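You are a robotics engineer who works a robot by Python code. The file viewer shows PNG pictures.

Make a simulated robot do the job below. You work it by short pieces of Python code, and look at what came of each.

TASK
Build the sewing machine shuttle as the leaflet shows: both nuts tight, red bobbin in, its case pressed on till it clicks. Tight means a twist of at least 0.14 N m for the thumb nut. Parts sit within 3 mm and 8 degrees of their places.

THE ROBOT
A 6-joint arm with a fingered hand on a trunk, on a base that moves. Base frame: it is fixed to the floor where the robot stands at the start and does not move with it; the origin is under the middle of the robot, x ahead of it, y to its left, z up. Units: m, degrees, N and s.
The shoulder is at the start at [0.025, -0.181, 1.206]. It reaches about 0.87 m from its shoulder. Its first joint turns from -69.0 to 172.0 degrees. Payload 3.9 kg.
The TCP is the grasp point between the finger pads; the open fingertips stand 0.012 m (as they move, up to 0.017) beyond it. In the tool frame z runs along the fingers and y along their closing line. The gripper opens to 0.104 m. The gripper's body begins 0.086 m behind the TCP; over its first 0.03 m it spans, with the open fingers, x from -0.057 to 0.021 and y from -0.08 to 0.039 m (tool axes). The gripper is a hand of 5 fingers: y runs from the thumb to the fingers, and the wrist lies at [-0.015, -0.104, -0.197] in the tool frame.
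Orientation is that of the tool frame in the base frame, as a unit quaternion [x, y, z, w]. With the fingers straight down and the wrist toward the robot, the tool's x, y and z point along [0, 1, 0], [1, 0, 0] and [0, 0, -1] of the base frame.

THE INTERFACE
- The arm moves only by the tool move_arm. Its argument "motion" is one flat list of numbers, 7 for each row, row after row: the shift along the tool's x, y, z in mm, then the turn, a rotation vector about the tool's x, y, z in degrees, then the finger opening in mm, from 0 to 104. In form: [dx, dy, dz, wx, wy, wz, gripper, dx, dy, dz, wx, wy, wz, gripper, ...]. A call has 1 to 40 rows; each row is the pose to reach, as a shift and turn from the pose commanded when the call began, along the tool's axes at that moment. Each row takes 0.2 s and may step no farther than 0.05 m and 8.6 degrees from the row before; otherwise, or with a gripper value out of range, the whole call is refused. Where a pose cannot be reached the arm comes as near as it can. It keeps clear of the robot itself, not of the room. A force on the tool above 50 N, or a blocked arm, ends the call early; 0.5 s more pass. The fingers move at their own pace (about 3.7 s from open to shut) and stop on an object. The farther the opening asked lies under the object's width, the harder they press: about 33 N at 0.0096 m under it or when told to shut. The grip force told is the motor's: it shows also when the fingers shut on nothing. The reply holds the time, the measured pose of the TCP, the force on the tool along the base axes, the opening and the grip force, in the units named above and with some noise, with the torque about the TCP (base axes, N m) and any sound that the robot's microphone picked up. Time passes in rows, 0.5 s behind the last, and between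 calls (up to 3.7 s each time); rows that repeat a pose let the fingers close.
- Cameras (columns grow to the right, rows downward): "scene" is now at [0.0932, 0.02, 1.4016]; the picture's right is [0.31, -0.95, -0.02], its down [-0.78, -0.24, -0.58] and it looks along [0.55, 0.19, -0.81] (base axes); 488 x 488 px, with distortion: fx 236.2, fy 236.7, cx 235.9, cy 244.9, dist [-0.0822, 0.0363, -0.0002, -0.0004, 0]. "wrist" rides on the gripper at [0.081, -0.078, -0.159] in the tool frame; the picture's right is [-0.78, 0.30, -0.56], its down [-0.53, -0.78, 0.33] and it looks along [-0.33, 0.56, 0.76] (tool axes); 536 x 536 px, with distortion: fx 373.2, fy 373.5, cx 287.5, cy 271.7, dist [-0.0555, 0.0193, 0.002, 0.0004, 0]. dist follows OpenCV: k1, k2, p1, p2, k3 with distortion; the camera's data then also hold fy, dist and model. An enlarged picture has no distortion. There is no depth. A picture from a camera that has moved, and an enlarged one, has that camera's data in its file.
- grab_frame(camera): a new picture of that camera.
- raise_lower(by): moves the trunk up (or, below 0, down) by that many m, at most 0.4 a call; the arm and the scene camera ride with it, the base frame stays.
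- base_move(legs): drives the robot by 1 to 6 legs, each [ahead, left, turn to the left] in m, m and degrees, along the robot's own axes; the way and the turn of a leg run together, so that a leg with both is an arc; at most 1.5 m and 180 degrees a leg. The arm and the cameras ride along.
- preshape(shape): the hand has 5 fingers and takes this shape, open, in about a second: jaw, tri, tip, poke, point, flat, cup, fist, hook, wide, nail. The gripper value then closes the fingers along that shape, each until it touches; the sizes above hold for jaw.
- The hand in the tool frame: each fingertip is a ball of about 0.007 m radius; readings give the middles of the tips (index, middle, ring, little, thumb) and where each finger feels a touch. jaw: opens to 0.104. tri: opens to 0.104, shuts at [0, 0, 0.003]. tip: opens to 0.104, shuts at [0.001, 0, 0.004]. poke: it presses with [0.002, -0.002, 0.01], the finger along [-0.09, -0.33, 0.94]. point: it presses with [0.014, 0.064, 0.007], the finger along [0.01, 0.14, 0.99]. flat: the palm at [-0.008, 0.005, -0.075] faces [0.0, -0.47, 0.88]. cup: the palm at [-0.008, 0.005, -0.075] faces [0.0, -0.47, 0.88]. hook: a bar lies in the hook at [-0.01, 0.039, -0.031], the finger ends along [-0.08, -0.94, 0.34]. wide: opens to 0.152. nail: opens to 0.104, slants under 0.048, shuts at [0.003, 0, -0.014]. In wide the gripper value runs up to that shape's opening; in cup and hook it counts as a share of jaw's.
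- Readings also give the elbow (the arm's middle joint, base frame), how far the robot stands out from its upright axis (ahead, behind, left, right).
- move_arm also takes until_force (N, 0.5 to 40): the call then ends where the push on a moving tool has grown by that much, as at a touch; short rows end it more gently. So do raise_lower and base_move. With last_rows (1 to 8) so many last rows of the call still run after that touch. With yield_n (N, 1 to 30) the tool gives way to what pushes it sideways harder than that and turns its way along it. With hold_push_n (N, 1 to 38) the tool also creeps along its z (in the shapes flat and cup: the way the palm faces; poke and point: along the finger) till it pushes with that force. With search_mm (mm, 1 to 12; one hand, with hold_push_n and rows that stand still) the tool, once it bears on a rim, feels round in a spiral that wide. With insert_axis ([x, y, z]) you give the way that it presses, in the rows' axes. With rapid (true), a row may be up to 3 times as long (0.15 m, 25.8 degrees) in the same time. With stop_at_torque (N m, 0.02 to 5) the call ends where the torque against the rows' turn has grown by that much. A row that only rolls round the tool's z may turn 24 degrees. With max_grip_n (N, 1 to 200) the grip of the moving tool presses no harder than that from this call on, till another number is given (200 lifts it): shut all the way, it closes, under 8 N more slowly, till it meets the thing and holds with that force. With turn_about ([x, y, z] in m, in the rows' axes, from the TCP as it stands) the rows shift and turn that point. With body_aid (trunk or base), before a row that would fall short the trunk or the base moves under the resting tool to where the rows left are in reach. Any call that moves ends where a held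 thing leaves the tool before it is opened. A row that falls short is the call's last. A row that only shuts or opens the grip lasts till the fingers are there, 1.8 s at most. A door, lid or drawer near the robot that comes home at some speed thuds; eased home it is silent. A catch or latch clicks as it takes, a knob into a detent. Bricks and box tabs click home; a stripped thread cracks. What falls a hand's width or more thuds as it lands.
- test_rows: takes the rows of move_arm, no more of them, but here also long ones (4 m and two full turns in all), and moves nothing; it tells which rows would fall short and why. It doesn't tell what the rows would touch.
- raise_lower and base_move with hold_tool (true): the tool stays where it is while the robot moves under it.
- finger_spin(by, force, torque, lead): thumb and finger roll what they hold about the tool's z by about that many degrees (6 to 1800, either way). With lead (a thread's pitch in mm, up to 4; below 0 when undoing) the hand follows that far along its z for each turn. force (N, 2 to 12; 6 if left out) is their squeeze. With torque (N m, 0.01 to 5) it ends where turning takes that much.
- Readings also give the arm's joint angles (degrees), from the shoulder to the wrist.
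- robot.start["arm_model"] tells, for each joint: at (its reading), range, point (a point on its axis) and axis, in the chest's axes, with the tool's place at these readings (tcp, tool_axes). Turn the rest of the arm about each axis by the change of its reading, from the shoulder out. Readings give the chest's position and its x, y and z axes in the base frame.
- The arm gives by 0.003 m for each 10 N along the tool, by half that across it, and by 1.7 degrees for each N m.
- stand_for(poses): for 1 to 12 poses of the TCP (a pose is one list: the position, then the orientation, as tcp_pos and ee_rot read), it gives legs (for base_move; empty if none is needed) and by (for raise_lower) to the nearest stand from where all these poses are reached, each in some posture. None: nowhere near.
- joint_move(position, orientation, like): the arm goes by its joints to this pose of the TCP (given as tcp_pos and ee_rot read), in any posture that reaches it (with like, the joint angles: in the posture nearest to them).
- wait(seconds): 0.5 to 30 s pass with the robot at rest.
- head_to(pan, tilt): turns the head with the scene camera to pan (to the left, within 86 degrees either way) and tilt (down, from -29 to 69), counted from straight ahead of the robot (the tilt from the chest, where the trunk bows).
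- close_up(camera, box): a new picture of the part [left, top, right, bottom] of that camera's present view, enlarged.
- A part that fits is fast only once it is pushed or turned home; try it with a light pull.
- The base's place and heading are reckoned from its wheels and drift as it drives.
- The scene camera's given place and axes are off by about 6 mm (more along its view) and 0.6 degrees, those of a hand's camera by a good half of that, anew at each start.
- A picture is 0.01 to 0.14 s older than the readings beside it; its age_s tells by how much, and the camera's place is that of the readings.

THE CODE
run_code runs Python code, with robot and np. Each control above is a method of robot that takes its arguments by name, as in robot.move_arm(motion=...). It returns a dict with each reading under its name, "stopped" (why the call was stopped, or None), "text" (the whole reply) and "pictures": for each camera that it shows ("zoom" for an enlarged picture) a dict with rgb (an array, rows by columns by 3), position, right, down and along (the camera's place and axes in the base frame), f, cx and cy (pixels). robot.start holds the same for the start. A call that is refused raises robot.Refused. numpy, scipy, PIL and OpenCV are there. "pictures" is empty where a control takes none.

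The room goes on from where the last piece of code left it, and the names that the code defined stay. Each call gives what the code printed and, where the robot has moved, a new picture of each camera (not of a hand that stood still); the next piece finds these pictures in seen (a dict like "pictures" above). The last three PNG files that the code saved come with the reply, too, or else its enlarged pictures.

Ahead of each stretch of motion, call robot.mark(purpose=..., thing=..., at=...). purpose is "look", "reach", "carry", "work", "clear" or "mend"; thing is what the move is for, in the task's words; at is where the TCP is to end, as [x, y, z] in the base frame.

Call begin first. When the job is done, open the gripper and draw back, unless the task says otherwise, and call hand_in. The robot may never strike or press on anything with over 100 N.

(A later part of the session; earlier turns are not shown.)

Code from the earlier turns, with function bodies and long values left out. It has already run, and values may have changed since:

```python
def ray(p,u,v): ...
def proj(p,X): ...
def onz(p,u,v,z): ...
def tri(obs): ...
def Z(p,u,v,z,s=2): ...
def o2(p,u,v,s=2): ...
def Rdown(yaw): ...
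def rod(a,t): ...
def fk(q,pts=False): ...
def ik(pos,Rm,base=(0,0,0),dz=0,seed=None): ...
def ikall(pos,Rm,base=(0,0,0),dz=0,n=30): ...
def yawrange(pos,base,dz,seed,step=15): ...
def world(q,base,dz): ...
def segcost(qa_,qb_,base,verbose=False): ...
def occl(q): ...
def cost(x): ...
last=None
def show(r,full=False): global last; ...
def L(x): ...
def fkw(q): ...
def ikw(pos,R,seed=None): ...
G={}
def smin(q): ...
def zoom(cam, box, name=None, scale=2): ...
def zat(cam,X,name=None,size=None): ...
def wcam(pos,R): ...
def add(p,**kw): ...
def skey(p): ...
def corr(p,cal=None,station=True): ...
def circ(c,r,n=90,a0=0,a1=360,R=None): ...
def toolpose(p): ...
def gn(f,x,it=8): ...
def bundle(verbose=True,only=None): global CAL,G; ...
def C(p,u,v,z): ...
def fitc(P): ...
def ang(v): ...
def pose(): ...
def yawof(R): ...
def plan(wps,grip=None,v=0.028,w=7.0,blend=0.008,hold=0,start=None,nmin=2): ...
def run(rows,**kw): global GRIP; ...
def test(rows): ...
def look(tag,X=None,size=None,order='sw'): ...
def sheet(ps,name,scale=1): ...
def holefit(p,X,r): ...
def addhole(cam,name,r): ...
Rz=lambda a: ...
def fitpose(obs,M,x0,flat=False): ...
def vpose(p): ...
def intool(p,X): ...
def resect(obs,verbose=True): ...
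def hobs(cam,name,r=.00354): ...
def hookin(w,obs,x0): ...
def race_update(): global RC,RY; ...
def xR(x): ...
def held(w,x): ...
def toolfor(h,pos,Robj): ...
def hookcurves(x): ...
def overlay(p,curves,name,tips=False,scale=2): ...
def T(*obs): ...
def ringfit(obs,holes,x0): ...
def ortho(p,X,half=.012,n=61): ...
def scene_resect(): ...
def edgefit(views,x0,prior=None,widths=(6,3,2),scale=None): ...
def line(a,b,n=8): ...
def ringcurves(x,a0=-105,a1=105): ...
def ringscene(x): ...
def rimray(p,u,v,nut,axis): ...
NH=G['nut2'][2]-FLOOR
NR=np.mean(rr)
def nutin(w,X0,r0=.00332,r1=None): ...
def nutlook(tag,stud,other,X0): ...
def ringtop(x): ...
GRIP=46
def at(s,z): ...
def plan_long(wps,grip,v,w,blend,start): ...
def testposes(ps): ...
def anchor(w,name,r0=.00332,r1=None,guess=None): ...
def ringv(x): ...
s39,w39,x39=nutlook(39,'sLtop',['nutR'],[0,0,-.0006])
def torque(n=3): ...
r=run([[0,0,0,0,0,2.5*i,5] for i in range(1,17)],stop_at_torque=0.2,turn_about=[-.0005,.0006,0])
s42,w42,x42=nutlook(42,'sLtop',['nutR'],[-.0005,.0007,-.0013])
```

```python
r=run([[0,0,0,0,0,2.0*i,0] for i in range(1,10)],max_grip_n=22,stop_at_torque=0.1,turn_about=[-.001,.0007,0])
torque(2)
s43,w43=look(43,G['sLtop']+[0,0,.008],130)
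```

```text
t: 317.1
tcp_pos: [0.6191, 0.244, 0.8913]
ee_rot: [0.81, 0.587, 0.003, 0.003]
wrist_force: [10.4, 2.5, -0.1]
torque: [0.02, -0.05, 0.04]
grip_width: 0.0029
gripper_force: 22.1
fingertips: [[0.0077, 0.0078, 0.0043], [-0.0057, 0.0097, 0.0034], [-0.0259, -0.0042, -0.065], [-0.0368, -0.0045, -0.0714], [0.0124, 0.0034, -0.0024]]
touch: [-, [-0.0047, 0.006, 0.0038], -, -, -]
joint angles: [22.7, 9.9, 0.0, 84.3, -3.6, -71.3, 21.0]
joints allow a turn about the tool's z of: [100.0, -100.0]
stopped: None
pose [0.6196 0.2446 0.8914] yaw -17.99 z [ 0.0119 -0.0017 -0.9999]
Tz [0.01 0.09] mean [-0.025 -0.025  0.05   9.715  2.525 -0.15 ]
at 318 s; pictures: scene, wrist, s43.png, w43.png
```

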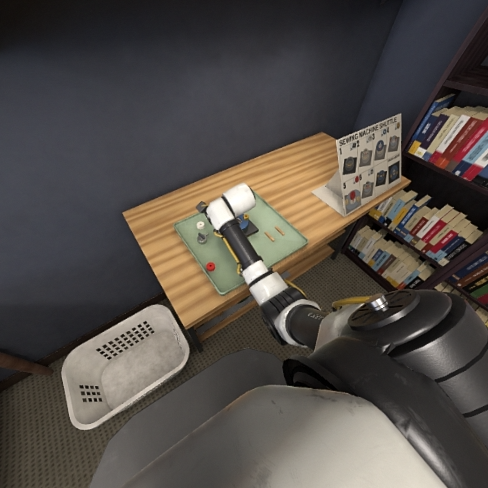

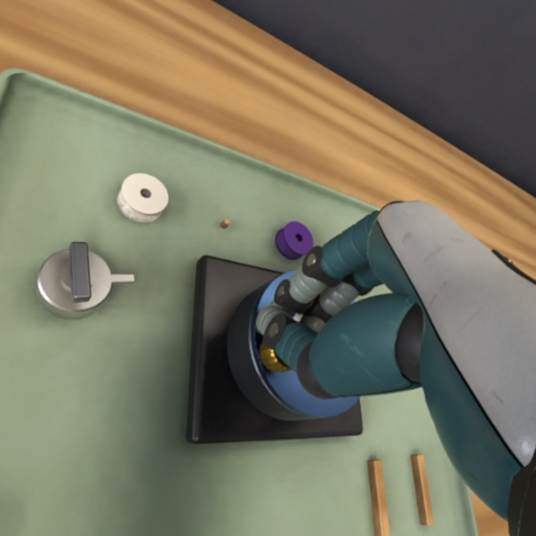

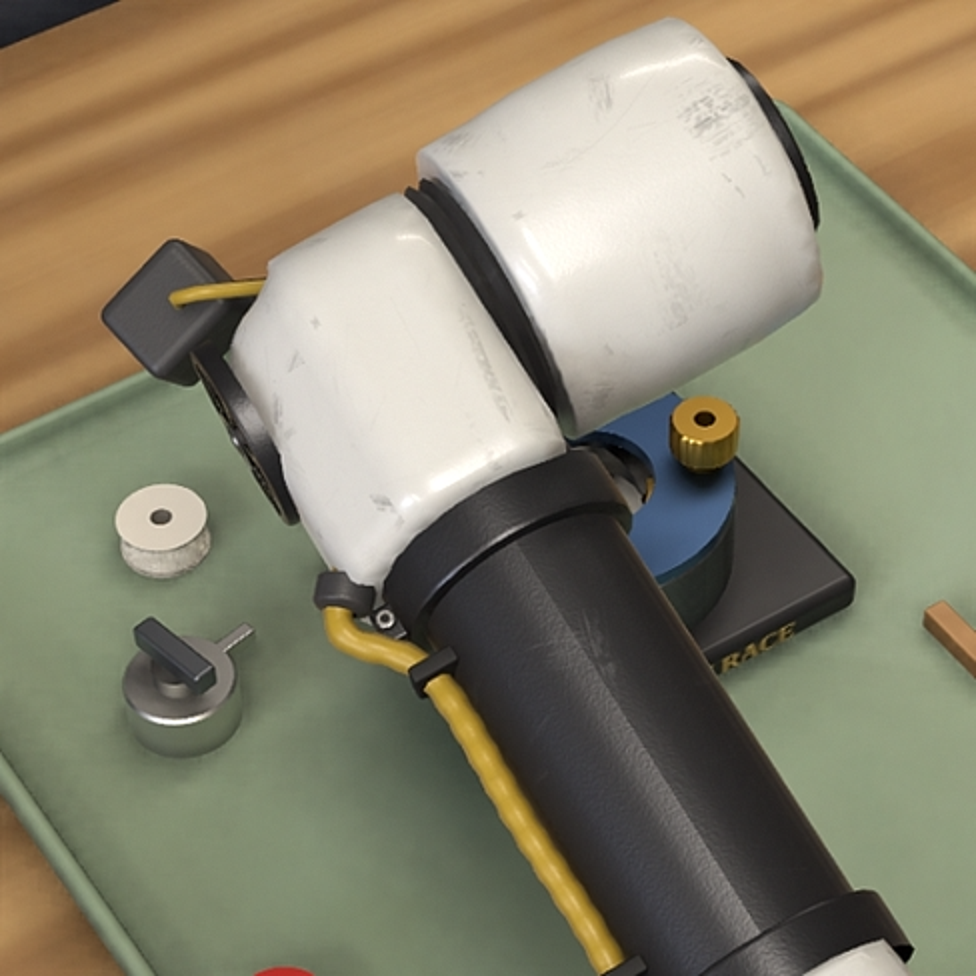

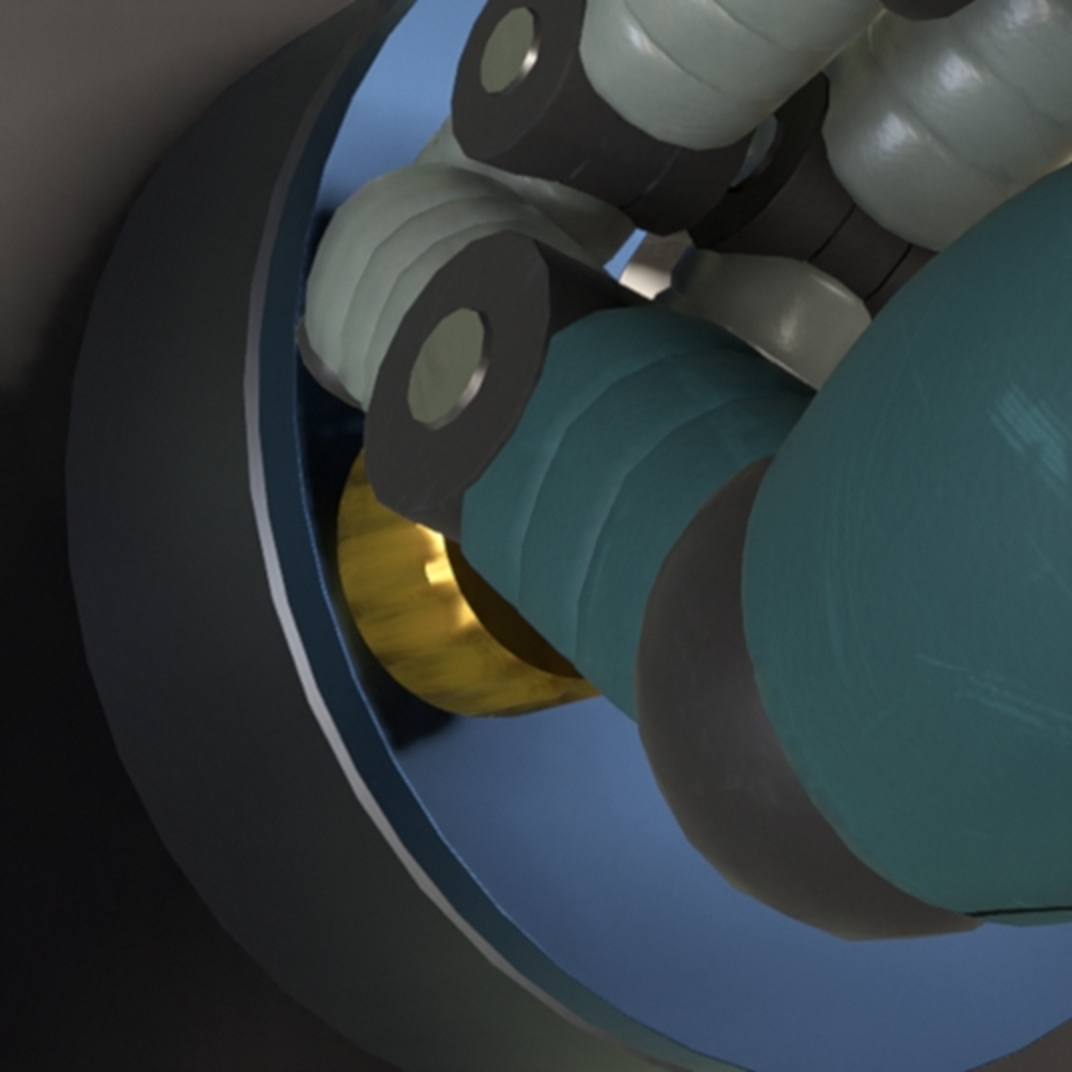

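```python
resect(hobs('wrist','white')+hobs('wrist','purple'))
robot.mark(purpose='mend',thing='second thumb nut',at=L(G['nutL']))
pc=vpose(w42)[0]-[0,.001,0];R0_=vpose(w43)[1]   # about the commanded pose
print(vpose(w43)[0],pc)
RT=Rdown(45);t=G['nutL']-RT.apply([.0005,.001,0])
a=pc+R0_.apply([.002,.006,0])
rows=plan([(a,None),(a+[0,0,.018],None),(t+[0,0,.018],RT),(t+[0,0,.013],RT)],lambda s:0 if s<.22 else 27,v=.006,w=7,blend=.002,start=(pc,R0_));print(rows[:7].round(1))
r=run(rows,max_grip_n=8)
s44,w44,x44=nutlook(44,'sLtop',['nutR'],[.0005,.001,.013])
```

```text
resect [ 0.2   0.67  1.01 -0.63 -0.11  0.46] res [ 0.3 -0.2 -0.4  0.3]
[0.619  0.2435 0.8906] [0.6136 0.2429 0.8889]
[[  0.6   1.9  -0.    0.    0.    0.    0. ]
 [  1.7   5.1  -0.6   0.    0.    0.    0. ]
 [  2.    6.1  -5.6   0.    0.    0.    0. ]
 [  2.    6.1 -11.5   0.    0.   -0.    0. ]
 [  2.    6.2 -16.9   0.    0.   -0.7  27. ]
 [  1.7   5.8 -18.1   0.1   0.   -6.4  27. ]
 [  1.4   5.3 -18.2   0.1   0.1 -13.3  27. ]]
t: 321.6
tcp_pos: [0.6163, 0.2409, 0.9038]
ee_rot: [0.381, 0.925, -0.003, -0.006]
wrist_force: [0.4, 0.1, 0.6]
torque: [-0.03, -0.05, -0.03]
grip_width: 0.0259
gripper_force: 0.0
fingertips: [[0.009, 0.0199, 0.0037], [-0.0085, 0.0205, 0.0044], [-0.0248, -0.0069, -0.0552], [-0.036, -0.0085, -0.0614], [0.0004, -0.0224, 0.0021]]
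joint angles: [32.5, 23.7, 0.0, 73.9, 47.5, -82.2, -45.8]
joints allow a turn about the tool's z of: [160.0, -40.0]
stopped: None
pose [0.6155 0.2418 0.9021] yaw 45.2 z [-0.0131  0.0001 -0.9999]
resect [ 1.7   0.4   1.06 -0.53  0.23 -0.69] res [-0.2  0.3  0.3 -0.2]
tool [0.6175 0.2408 0.9022]
edgefit [0.6152 0.2422 0.8894 0.3768 0.3586] n 79 med 0.13
top in tool [ 2.4627 -0.4348 12.7516] axis in tool [0.0009 0.0103 0.9999]
top off [ 0.217  -0.1609  7.081 ] bottom off [ 0.1204 -0.0593 -8.3566]
at 322 s; pictures: scene, wrist, s44.png, w44.png
```

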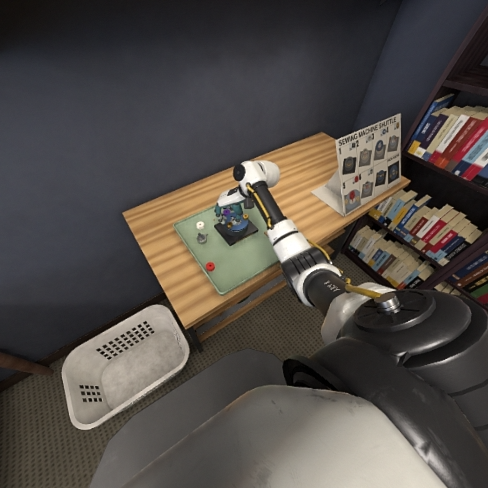

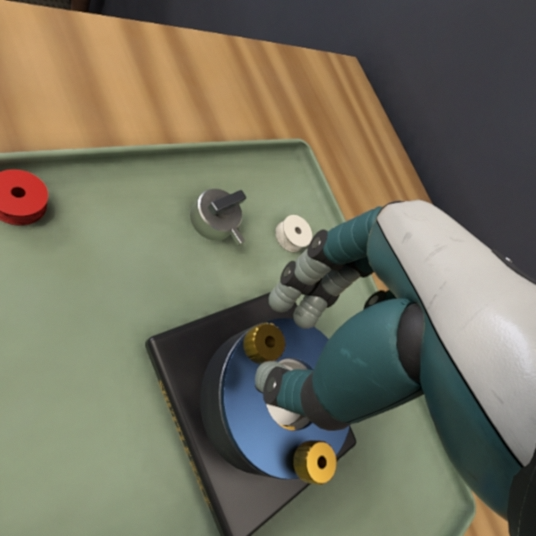

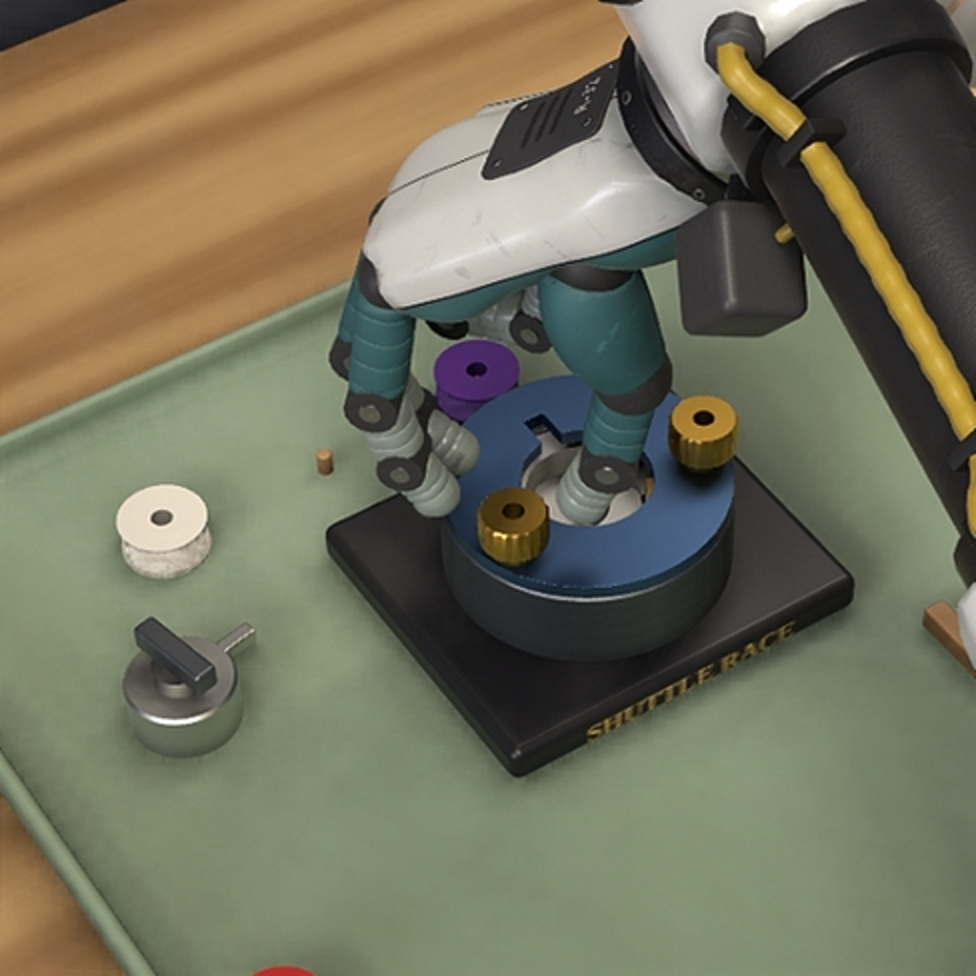

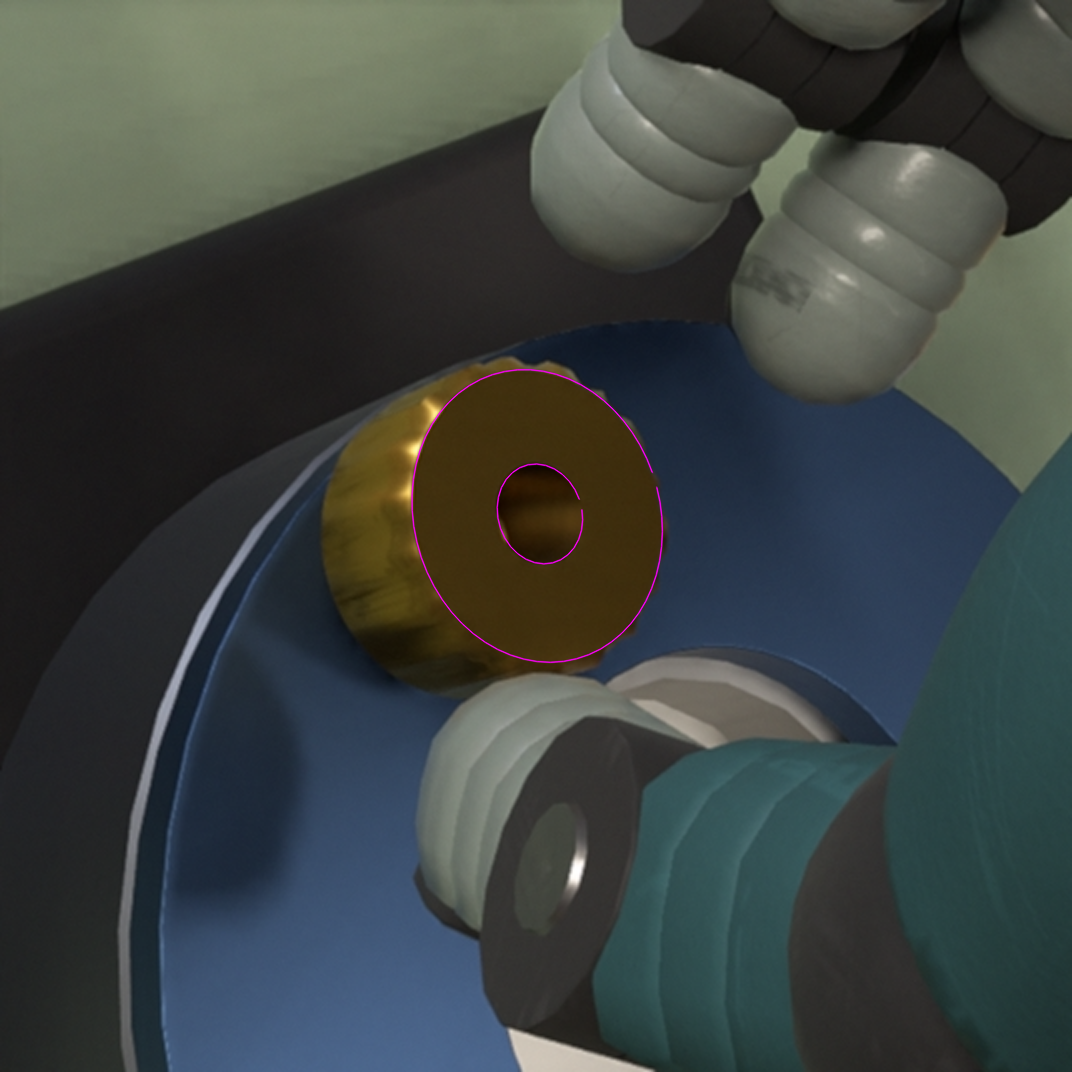

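```python
G['nutL']=x44[:3].copy()
t=G['nutL']-RT.apply([.0006,.0010,-.0022])
rows=plan([(t+[0,0,.008],RT),(t,RT)],27,v=.005,blend=.002,start=vpose(w44))
e=rows[-1].copy();e[6]=3
robot.mark(purpose='work',thing='second thumb nut',at=L(t))
r=run(np.vstack([rows,[e]*4]),max_grip_n=18)
s45,w45,x45=nutlook(45,'sLtop',['nutR'],[.0006,.001,-.002])
w45z=zoom('wrist',[240,293,330,383],'w45z.png')
```

```text
t: 324.7
tcp_pos: [0.6133, 0.2431, 0.888]
ee_rot: [0.386, 0.923, 0.0, -0.001]
wrist_force: [-0.6, 1.3, -0.3]
mean force: [-0.91, 0.98, 0.19]
torque: [-0.04, -0.02, -0.01]
grip_width: 0.0119
gripper_force: 13.2
fingertips: [[0.0089, 0.0131, 0.0041], [-0.0089, 0.0134, 0.0038], [-0.0258, -0.007, -0.0642], [-0.036, -0.0064, -0.0693], [-0.0004, -0.0142, 0.0036]]
touch: [[0.0069, 0.0088, 0.0043], [-0.0055, 0.009, 0.0042], -, -, [-0.0017, -0.0106, 0.0035]]
joint angles: [30.7, 23.6, 0.0, 73.7, 47.7, -79.4, -46.4]
joints allow a turn about the tool's z of: [160.0, -40.0]
stopped: None
pose [0.6128 0.2424 0.8868] yaw 44.63 z [ 0.0011  0.0019 -1.    ]
resect [ 1.26  0.32  1.2  -0.57 -0.02 -0.67] res [-0.2  0.4  0.3 -0.2]
tool [0.6144 0.2416 0.8865]
edgefit [0.6152 0.2422 0.8894 0.183  0.4064] n 80 med 0.18
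top in tool [-0.1243  0.9672 -2.9547] axis in tool [ 0.0076 -0.0037  1.    ]
top off [ 0.1667 -0.1788  7.0895] bottom off [ 0.0572 -0.1295 -8.3482]
at 325 s; pictures: scene, wrist, s45.png, w45.png, w45z.png
```

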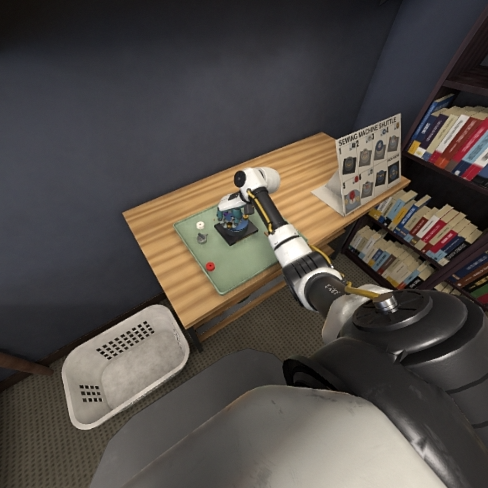

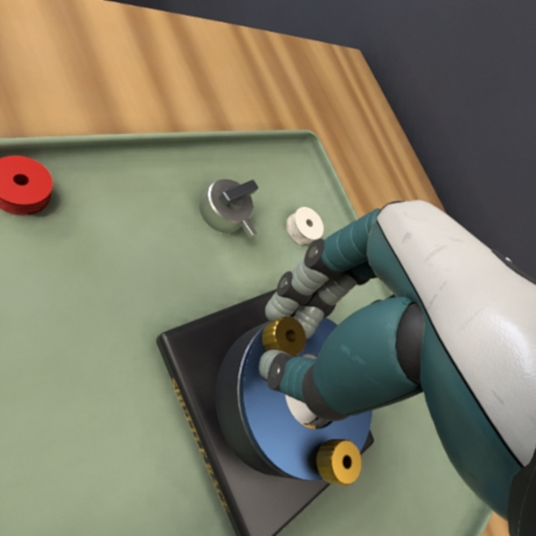

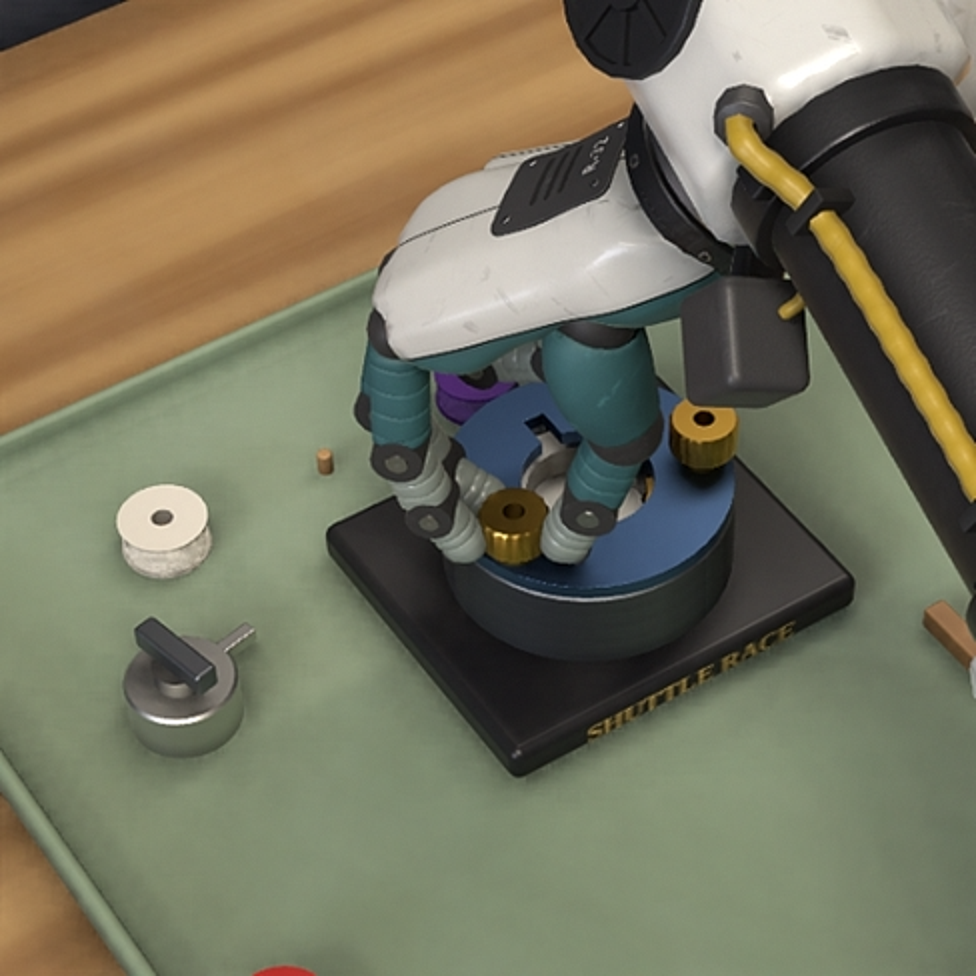

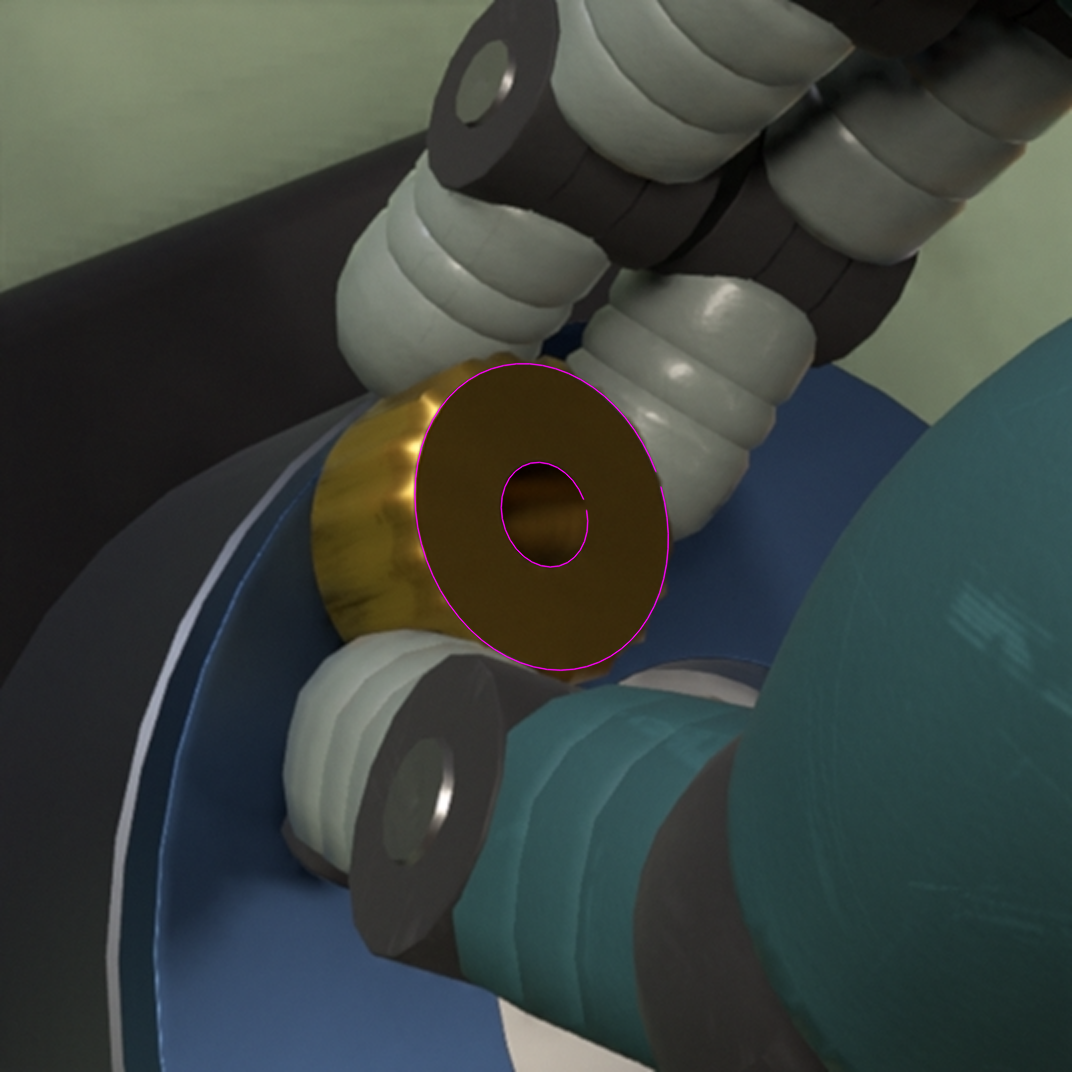

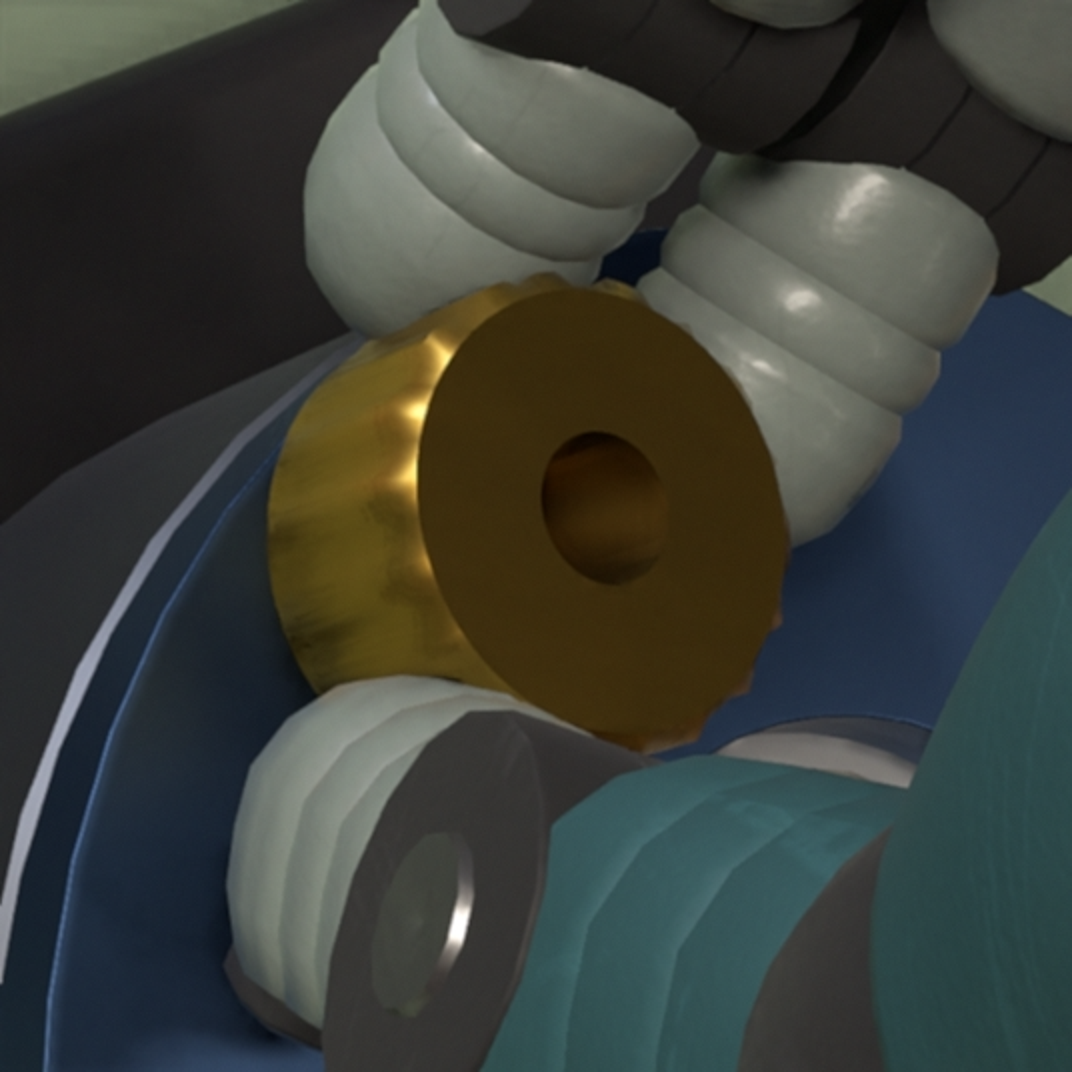

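```python
import inspect
robot.mark(purpose='work',thing='left thumb nut',at=[0.614,0.243,0.888])
def twist(deg,dx=0,dy=0,dz=0,step=2.5,about=(0,0.001,0),stop=0.22,**kw):
    n=int(np.ceil(abs(deg)/step))
    rows=[[dx*k/n,dy*k/n,dz*k/n,0,0,deg*k/n,GRIP] for k in range(1,n+1)]
    return run(rows,turn_about=list(about),stop_at_torque=stop,**kw)
r=twist(20,dx=-0.5)
torque(3)
```

```text
t: 326.8
tcp_pos: [0.6125, 0.2435, 0.8891]
ee_rot: [0.538, 0.843, 0.001, -0.001]
wrist_force: [-3.9, 2.2, -0.7]
torque: [0.05, -0.03, 0.14]
grip_width: 0.0114
gripper_force: 17.5
fingertips: [[0.0092, 0.0122, 0.0048], [-0.0089, 0.0134, 0.0038], [-0.0243, -0.0044, -0.064], [-0.0371, -0.0059, -0.0701], [-0.0032, -0.0145, 0.0019]]
touch: [[0.006, 0.0076, 0.0039], [-0.0073, 0.0086, 0.0039], -, -, [-0.0017, -0.0103, 0.0017]]
joint angles: [24.9, 21.2, 0.0, 82.1, 35.1, -73.0, -24.2]
joints allow a turn about the tool's z of: [140.0, -60.0]
stopped: None
pose [0.6125 0.2428 0.8863] yaw 24.89 z [ 0.0015  0.0043 -1.    ]
Tz [0.14 0.12 0.15] mean [ 0.02   -0.0033  0.1367 -1.9833  0.8033  0.14  ]
at 328 s; pictures: scene, wrist
```

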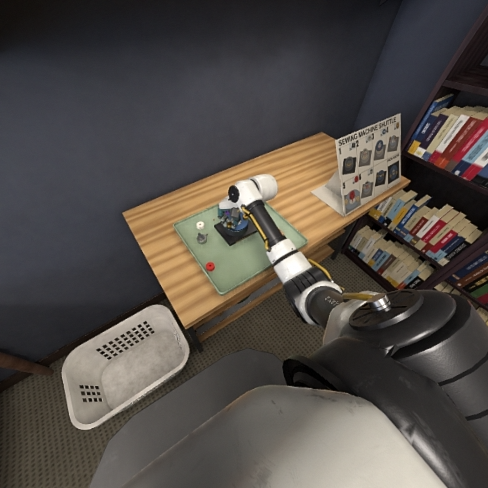

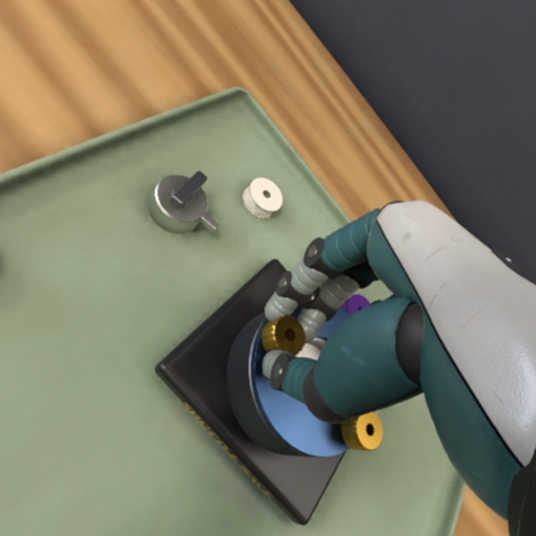

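```python
print(NR,NH)
w_a=zat('wrist',pose()[0],'wa.png',110)
r=twist(10,dx=-0.4,step=2)
torque(3)
print(last['fingertips'],last['touch'])
w_b=zat('wrist',pose()[0],'wb.png',110)
```

```text
0.009720736749964584 0.015438199735039904
t: 329.5
tcp_pos: [0.6138, 0.2418, 0.8886]
ee_rot: [0.607, 0.794, 0.001, -0.001]
wrist_force: [-2.5, 0.5, -0.4]
torque: [0.01, -0.01, 0.17]
grip_width: 0.0124
gripper_force: 17.9
fingertips: [[0.0093, 0.0132, 0.0037], [-0.0102, 0.0104, 0.0029], [-0.0243, -0.0044, -0.064], [-0.0371, -0.0059, -0.0701], [-0.0004, -0.0136, 0.0022]]
touch: [[0.0058, 0.0103, 0.0035], [-0.0064, 0.0071, 0.0028], -, -, [0.0002, -0.0098, 0.002]]
joint angles: [23.2, 19.3, 0.0, 84.4, 27.2, -71.5, -13.5]
joints allow a turn about the tool's z of: [130.0, -70.0]
stopped: None
pose [0.6126 0.2419 0.8871] yaw 15.28 z [ 0.0004  0.0035 -1.    ]
Tz [0.17 0.21 0.17] mean [ 0.0233  0.0067  0.1833 -2.0333  0.6167  0.1633]
[[0.0093, 0.0132, 0.0037], [-0.0102, 0.0104, 0.0029], [-0.0243, -0.0044, -0.064], [-0.0371, -0.0059, -0.0701], [-0.0004, -0.0136, 0.0022]] [[0.0059, 0.0101, 0.0039], [-0.0072, 0.0082, 0.0028], None, None, [0.0005, -0.0095, 0.0016]]
at 331 s; pictures: scene, wrist, wa.png, wb.png
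```

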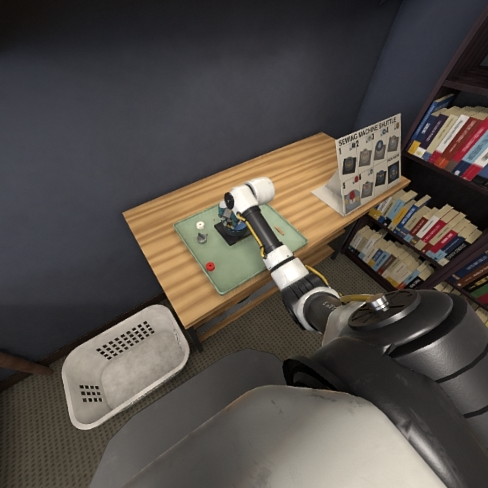

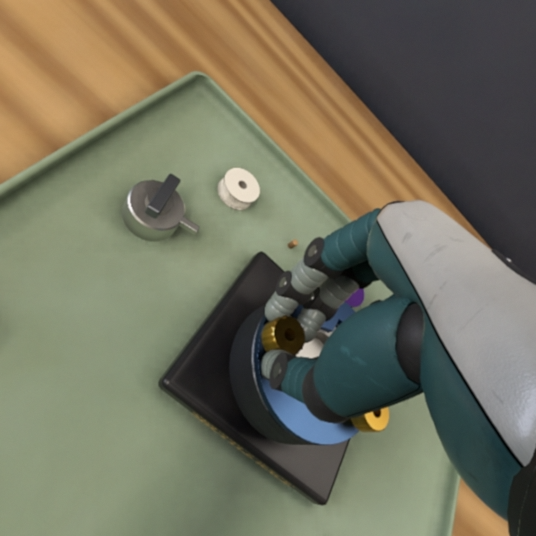

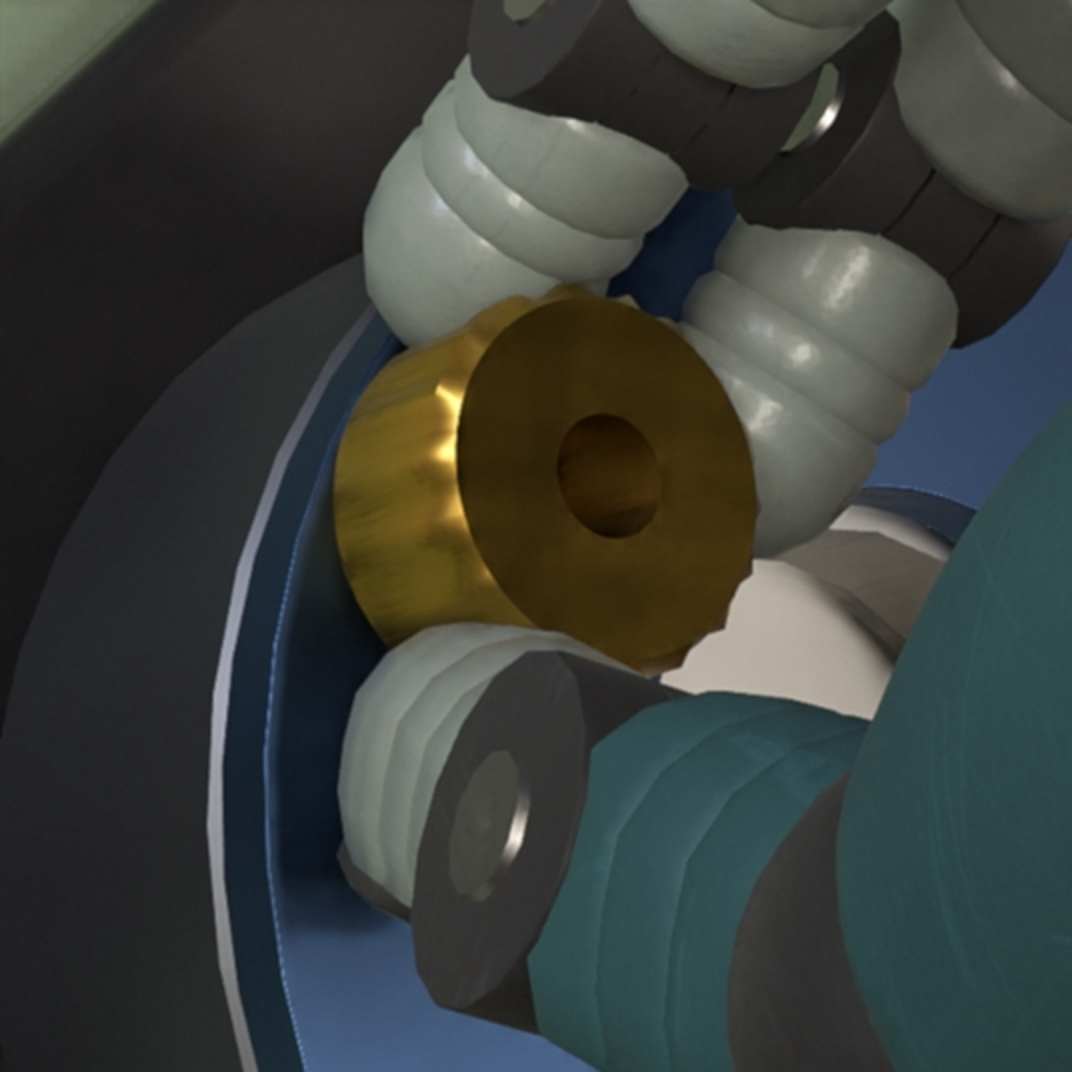

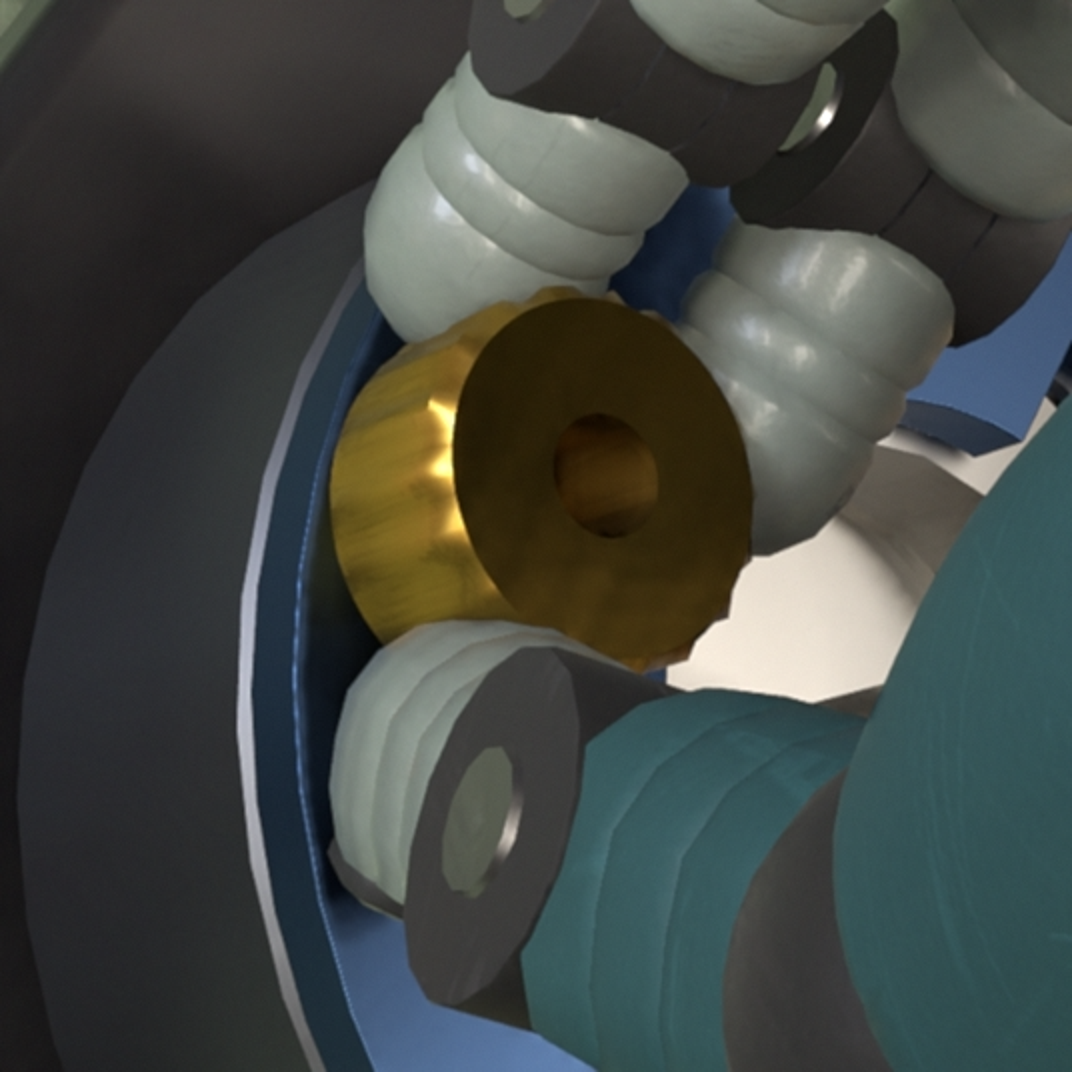

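```python
robot.mark(purpose='clear',thing='left thumb nut',at=[0.614,0.242,0.911])
run([[0,0,0,0,0,0,25]])
p,R=pose()
tgt=G['nutR']+[0,0,0.021]-Rdown(20).apply([0,0.001,0])
robot.mark(purpose='reach',thing='right thumb nut',at=L(G['nutR']+[0,0,-0.003]))
rows=plan([(p+[0,0,0.028],None),(tgt+[0,0,0.004],Rdown(20)),(tgt,None)],grip=25,v=0.016,blend=0.004)
print(rows.round(1))
run(rows)
s,w,x=nutlook('60','sRtop',['nutL'],[0,0.001,0.021])
```

```text
t: 332.3
tcp_pos: [0.6142, 0.2419, 0.8898]
ee_rot: [0.61, 0.793, 0.001, -0.002]
wrist_force: [0.7, 0.7, 0.3]
mean force: [-0.87, 0.1, -0.95]
torque: [0.02, -0.02, -0.04]
grip_width: 0.0262
gripper_force: 0.0
fingertips: [[0.0089, 0.0195, 0.003], [-0.0088, 0.0204, 0.0041], [-0.0244, -0.0082, -0.0573], [-0.0368, -0.0077, -0.0646], [-0.0003, -0.0209, 0.0024]]
joint angles: [23.3, 19.2, 0.0, 84.3, 26.9, -71.5, -13.3]
joints allow a turn about the tool's z of: [130.0, -70.0]
stopped: None
pose [0.6121 0.2425 0.8875] yaw 14.91 z [ 0.0006  0.0044 -1.    ]
[[  0.    0.   -4.8   0.    0.    0.   25. ]
 [  0.1   0.  -14.5   0.   -0.   -0.   25. ]
 [ -2.   -0.3 -26.8   0.   -0.   -0.2  25. ]
 [-15.2  -2.4 -28.    0.   -0.1  -1.1  25. ]
 [-29.5  -4.6 -28.    0.   -0.1  -2.2  25. ]
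 [-43.8  -6.9 -28.    0.1  -0.1  -3.3  25. ]
 [-58.1  -9.1 -28.1   0.1  -0.2  -4.3  25. ]
 [-66.5 -10.4 -26.9   0.1  -0.2  -4.9  25. ]
 [-68.5 -10.7 -24.1   0.1  -0.2  -5.1  25. ]]
t: 334.4
tcp_pos: [0.6218, 0.1715, 0.9127]
ee_rot: [0.576, 0.817, -0.002, -0.002]
wrist_force: [-0.4, 0.3, -0.1]
torque: [0.01, -0.01, 0.0]
grip_width: 0.0263
gripper_force: 0.0
fingertips: [[0.0089, 0.0195, 0.003], [-0.0088, 0.0204, 0.0041], [-0.0251, -0.0069, -0.0547], [-0.0373, -0.0083, -0.0624], [-0.0003, -0.0209, 0.0024]]
joint angles: [28.1, 28.9, 0.0, 77.6, 40.1, -72.5, -22.5]
joints allow a turn about the tool's z of: [130.0, -50.0]
stopped: None
pose [0.6216 0.1724 0.9117] yaw 19.7 z [-0.0034 -0.0041 -1.    ]
resect [ 0.47  0.16  0.2   0.19 -0.72 -0.92] res [-0.7  0.   0.5  0. ]
tool [0.6218 0.1721 0.9116]
edgefit [0.6202 0.1737 0.8905 0.515  0.8337] n 68 med 0.14
top in tool [ 2.0527 -0.8922 21.0937] axis in tool [ 0.0159 -0.0051  0.9999]
top off [-0.0941 -0.1135  8.2551] bottom off [-0.3187  0.0253 -7.1809]
at 334 s; pictures: scene, wrist, s60.png, w60.png
```

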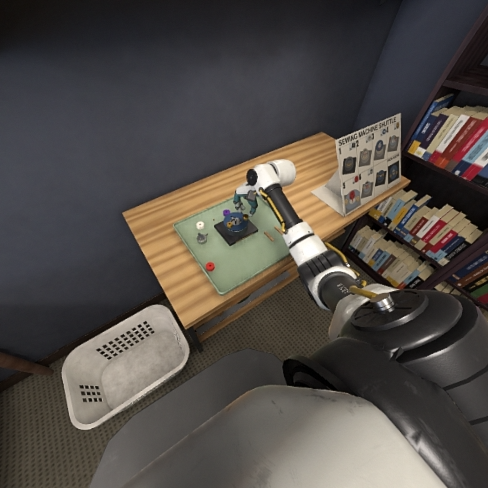

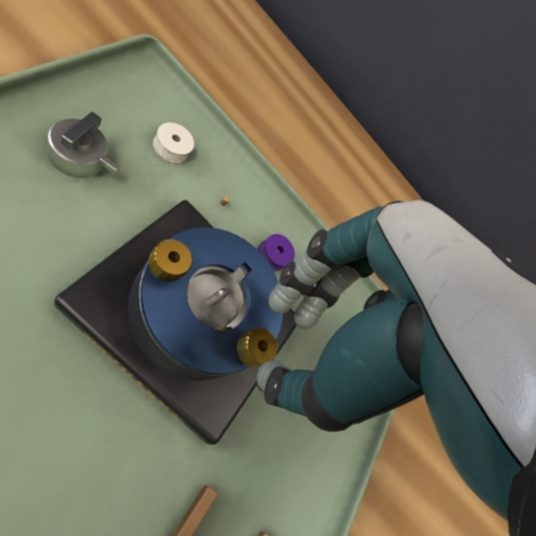

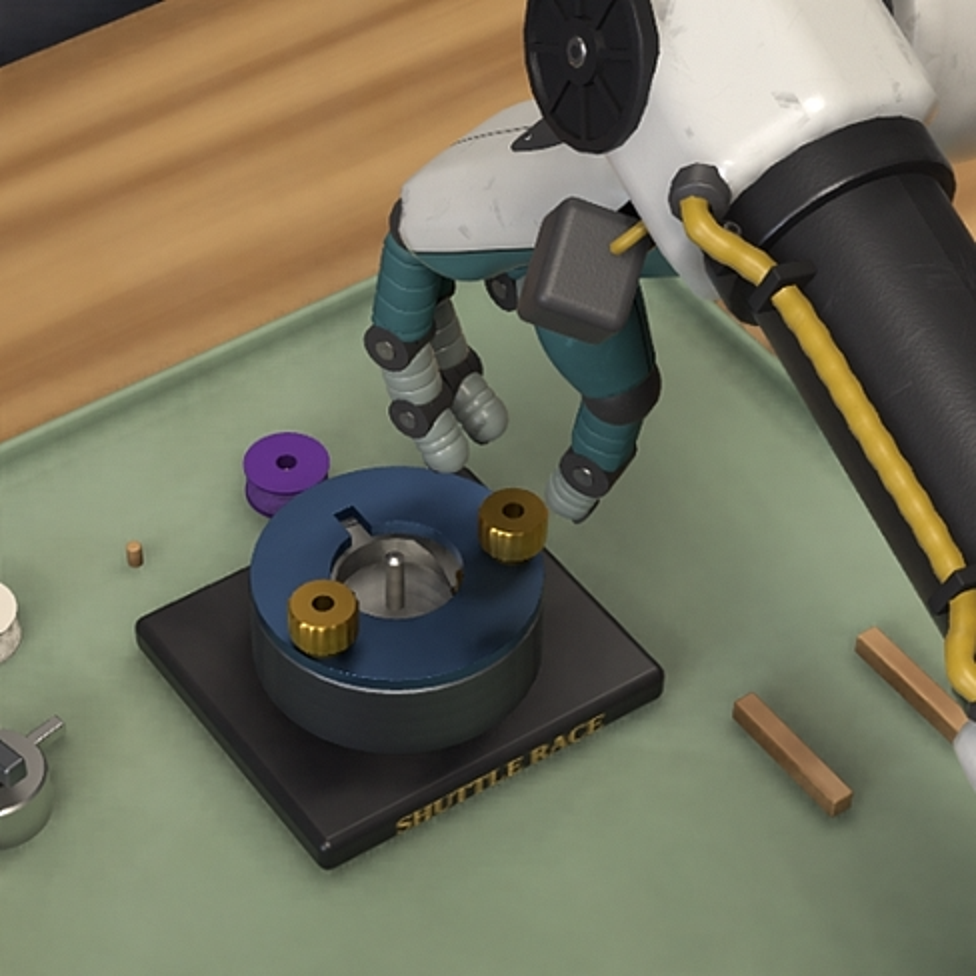

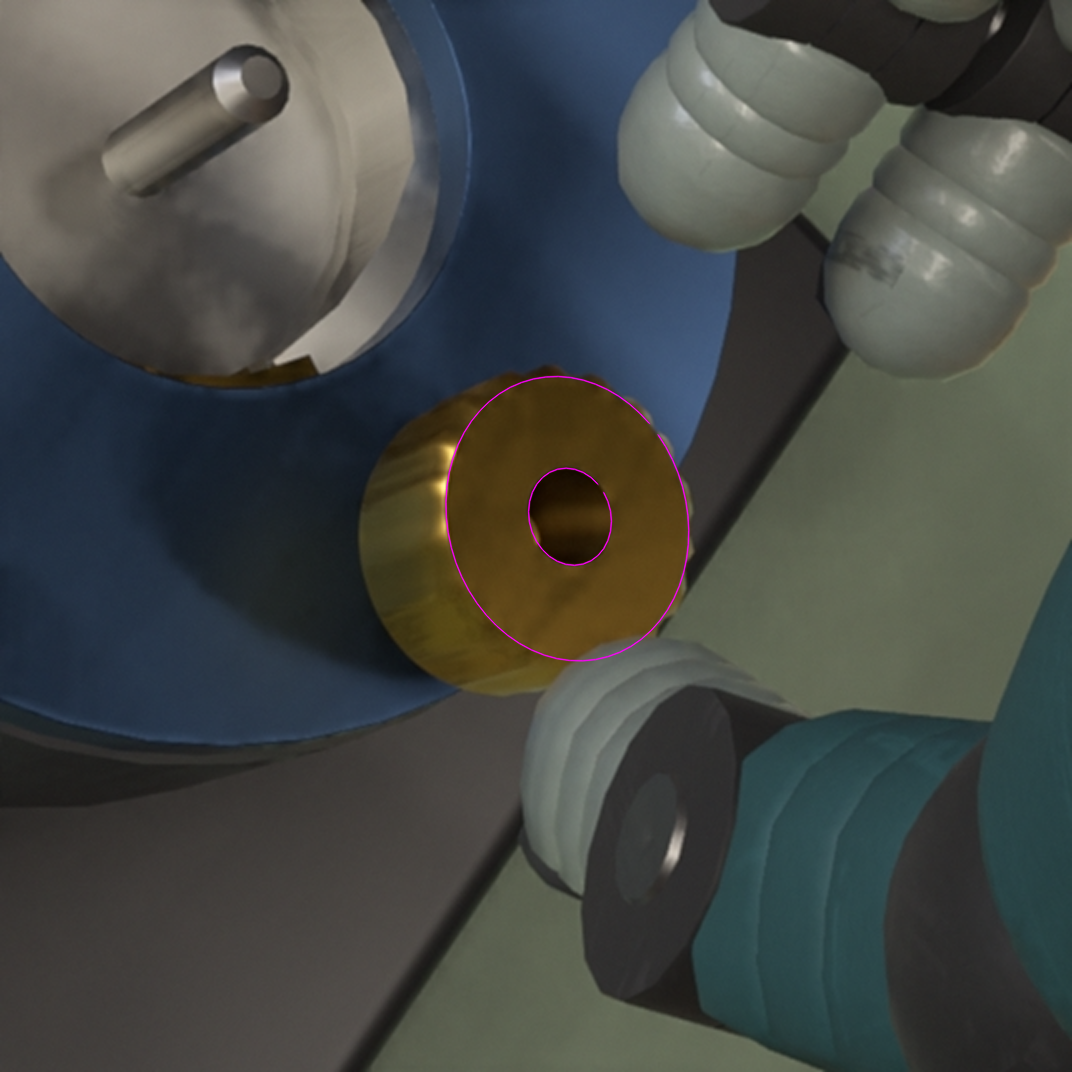

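```python
rows=[[2.05*a,-1.9*a,24.1*b,0,0,0,25] for a,b in [(0.5,0.12),(0.9,0.35),(1,0.6),(1,0.8),(1,0.93),(1,1)]]
run(rows,until_force=4)
w=zat('wrist',pose()[0],'w61.png',110);o,R=vpose(w)
x,cv=nutin(w,o+R.apply([0,0.001,-0.003]));overlay(w,cv,'w61.png')
```

```text
t: 336.1
tcp_pos: [0.6175, 0.174, 0.8882]
ee_rot: [0.576, 0.817, -0.003, -0.002]
wrist_force: [0.1, -0.7, -0.4]
torque: [0.05, 0.02, 0.01]
grip_width: 0.0263
gripper_force: 0.1
fingertips: [[0.0089, 0.0195, 0.003], [-0.0088, 0.0204, 0.0041], [-0.0251, -0.0069, -0.0547], [-0.0373, -0.0083, -0.0624], [-0.0003, -0.0209, 0.0024]]
joint angles: [26.8, 27.9, 0.0, 75.3, 39.8, -69.3, -24.1]
joints allow a turn about the tool's z of: [130.0, -40.0]
stopped: None
pose [0.6176 0.1732 0.8866] yaw 19.76 z [-0.0025 -0.0014 -1.    ]
edgefit [0.6199 0.173  0.8891 0.4469 0.1534] n 87 med 0.12
top in tool [-0.9628  2.0643 -2.4734] axis in tool [0.0087 0.003  1.    ]
at 336 s; pictures: scene, wrist, w61.png
```

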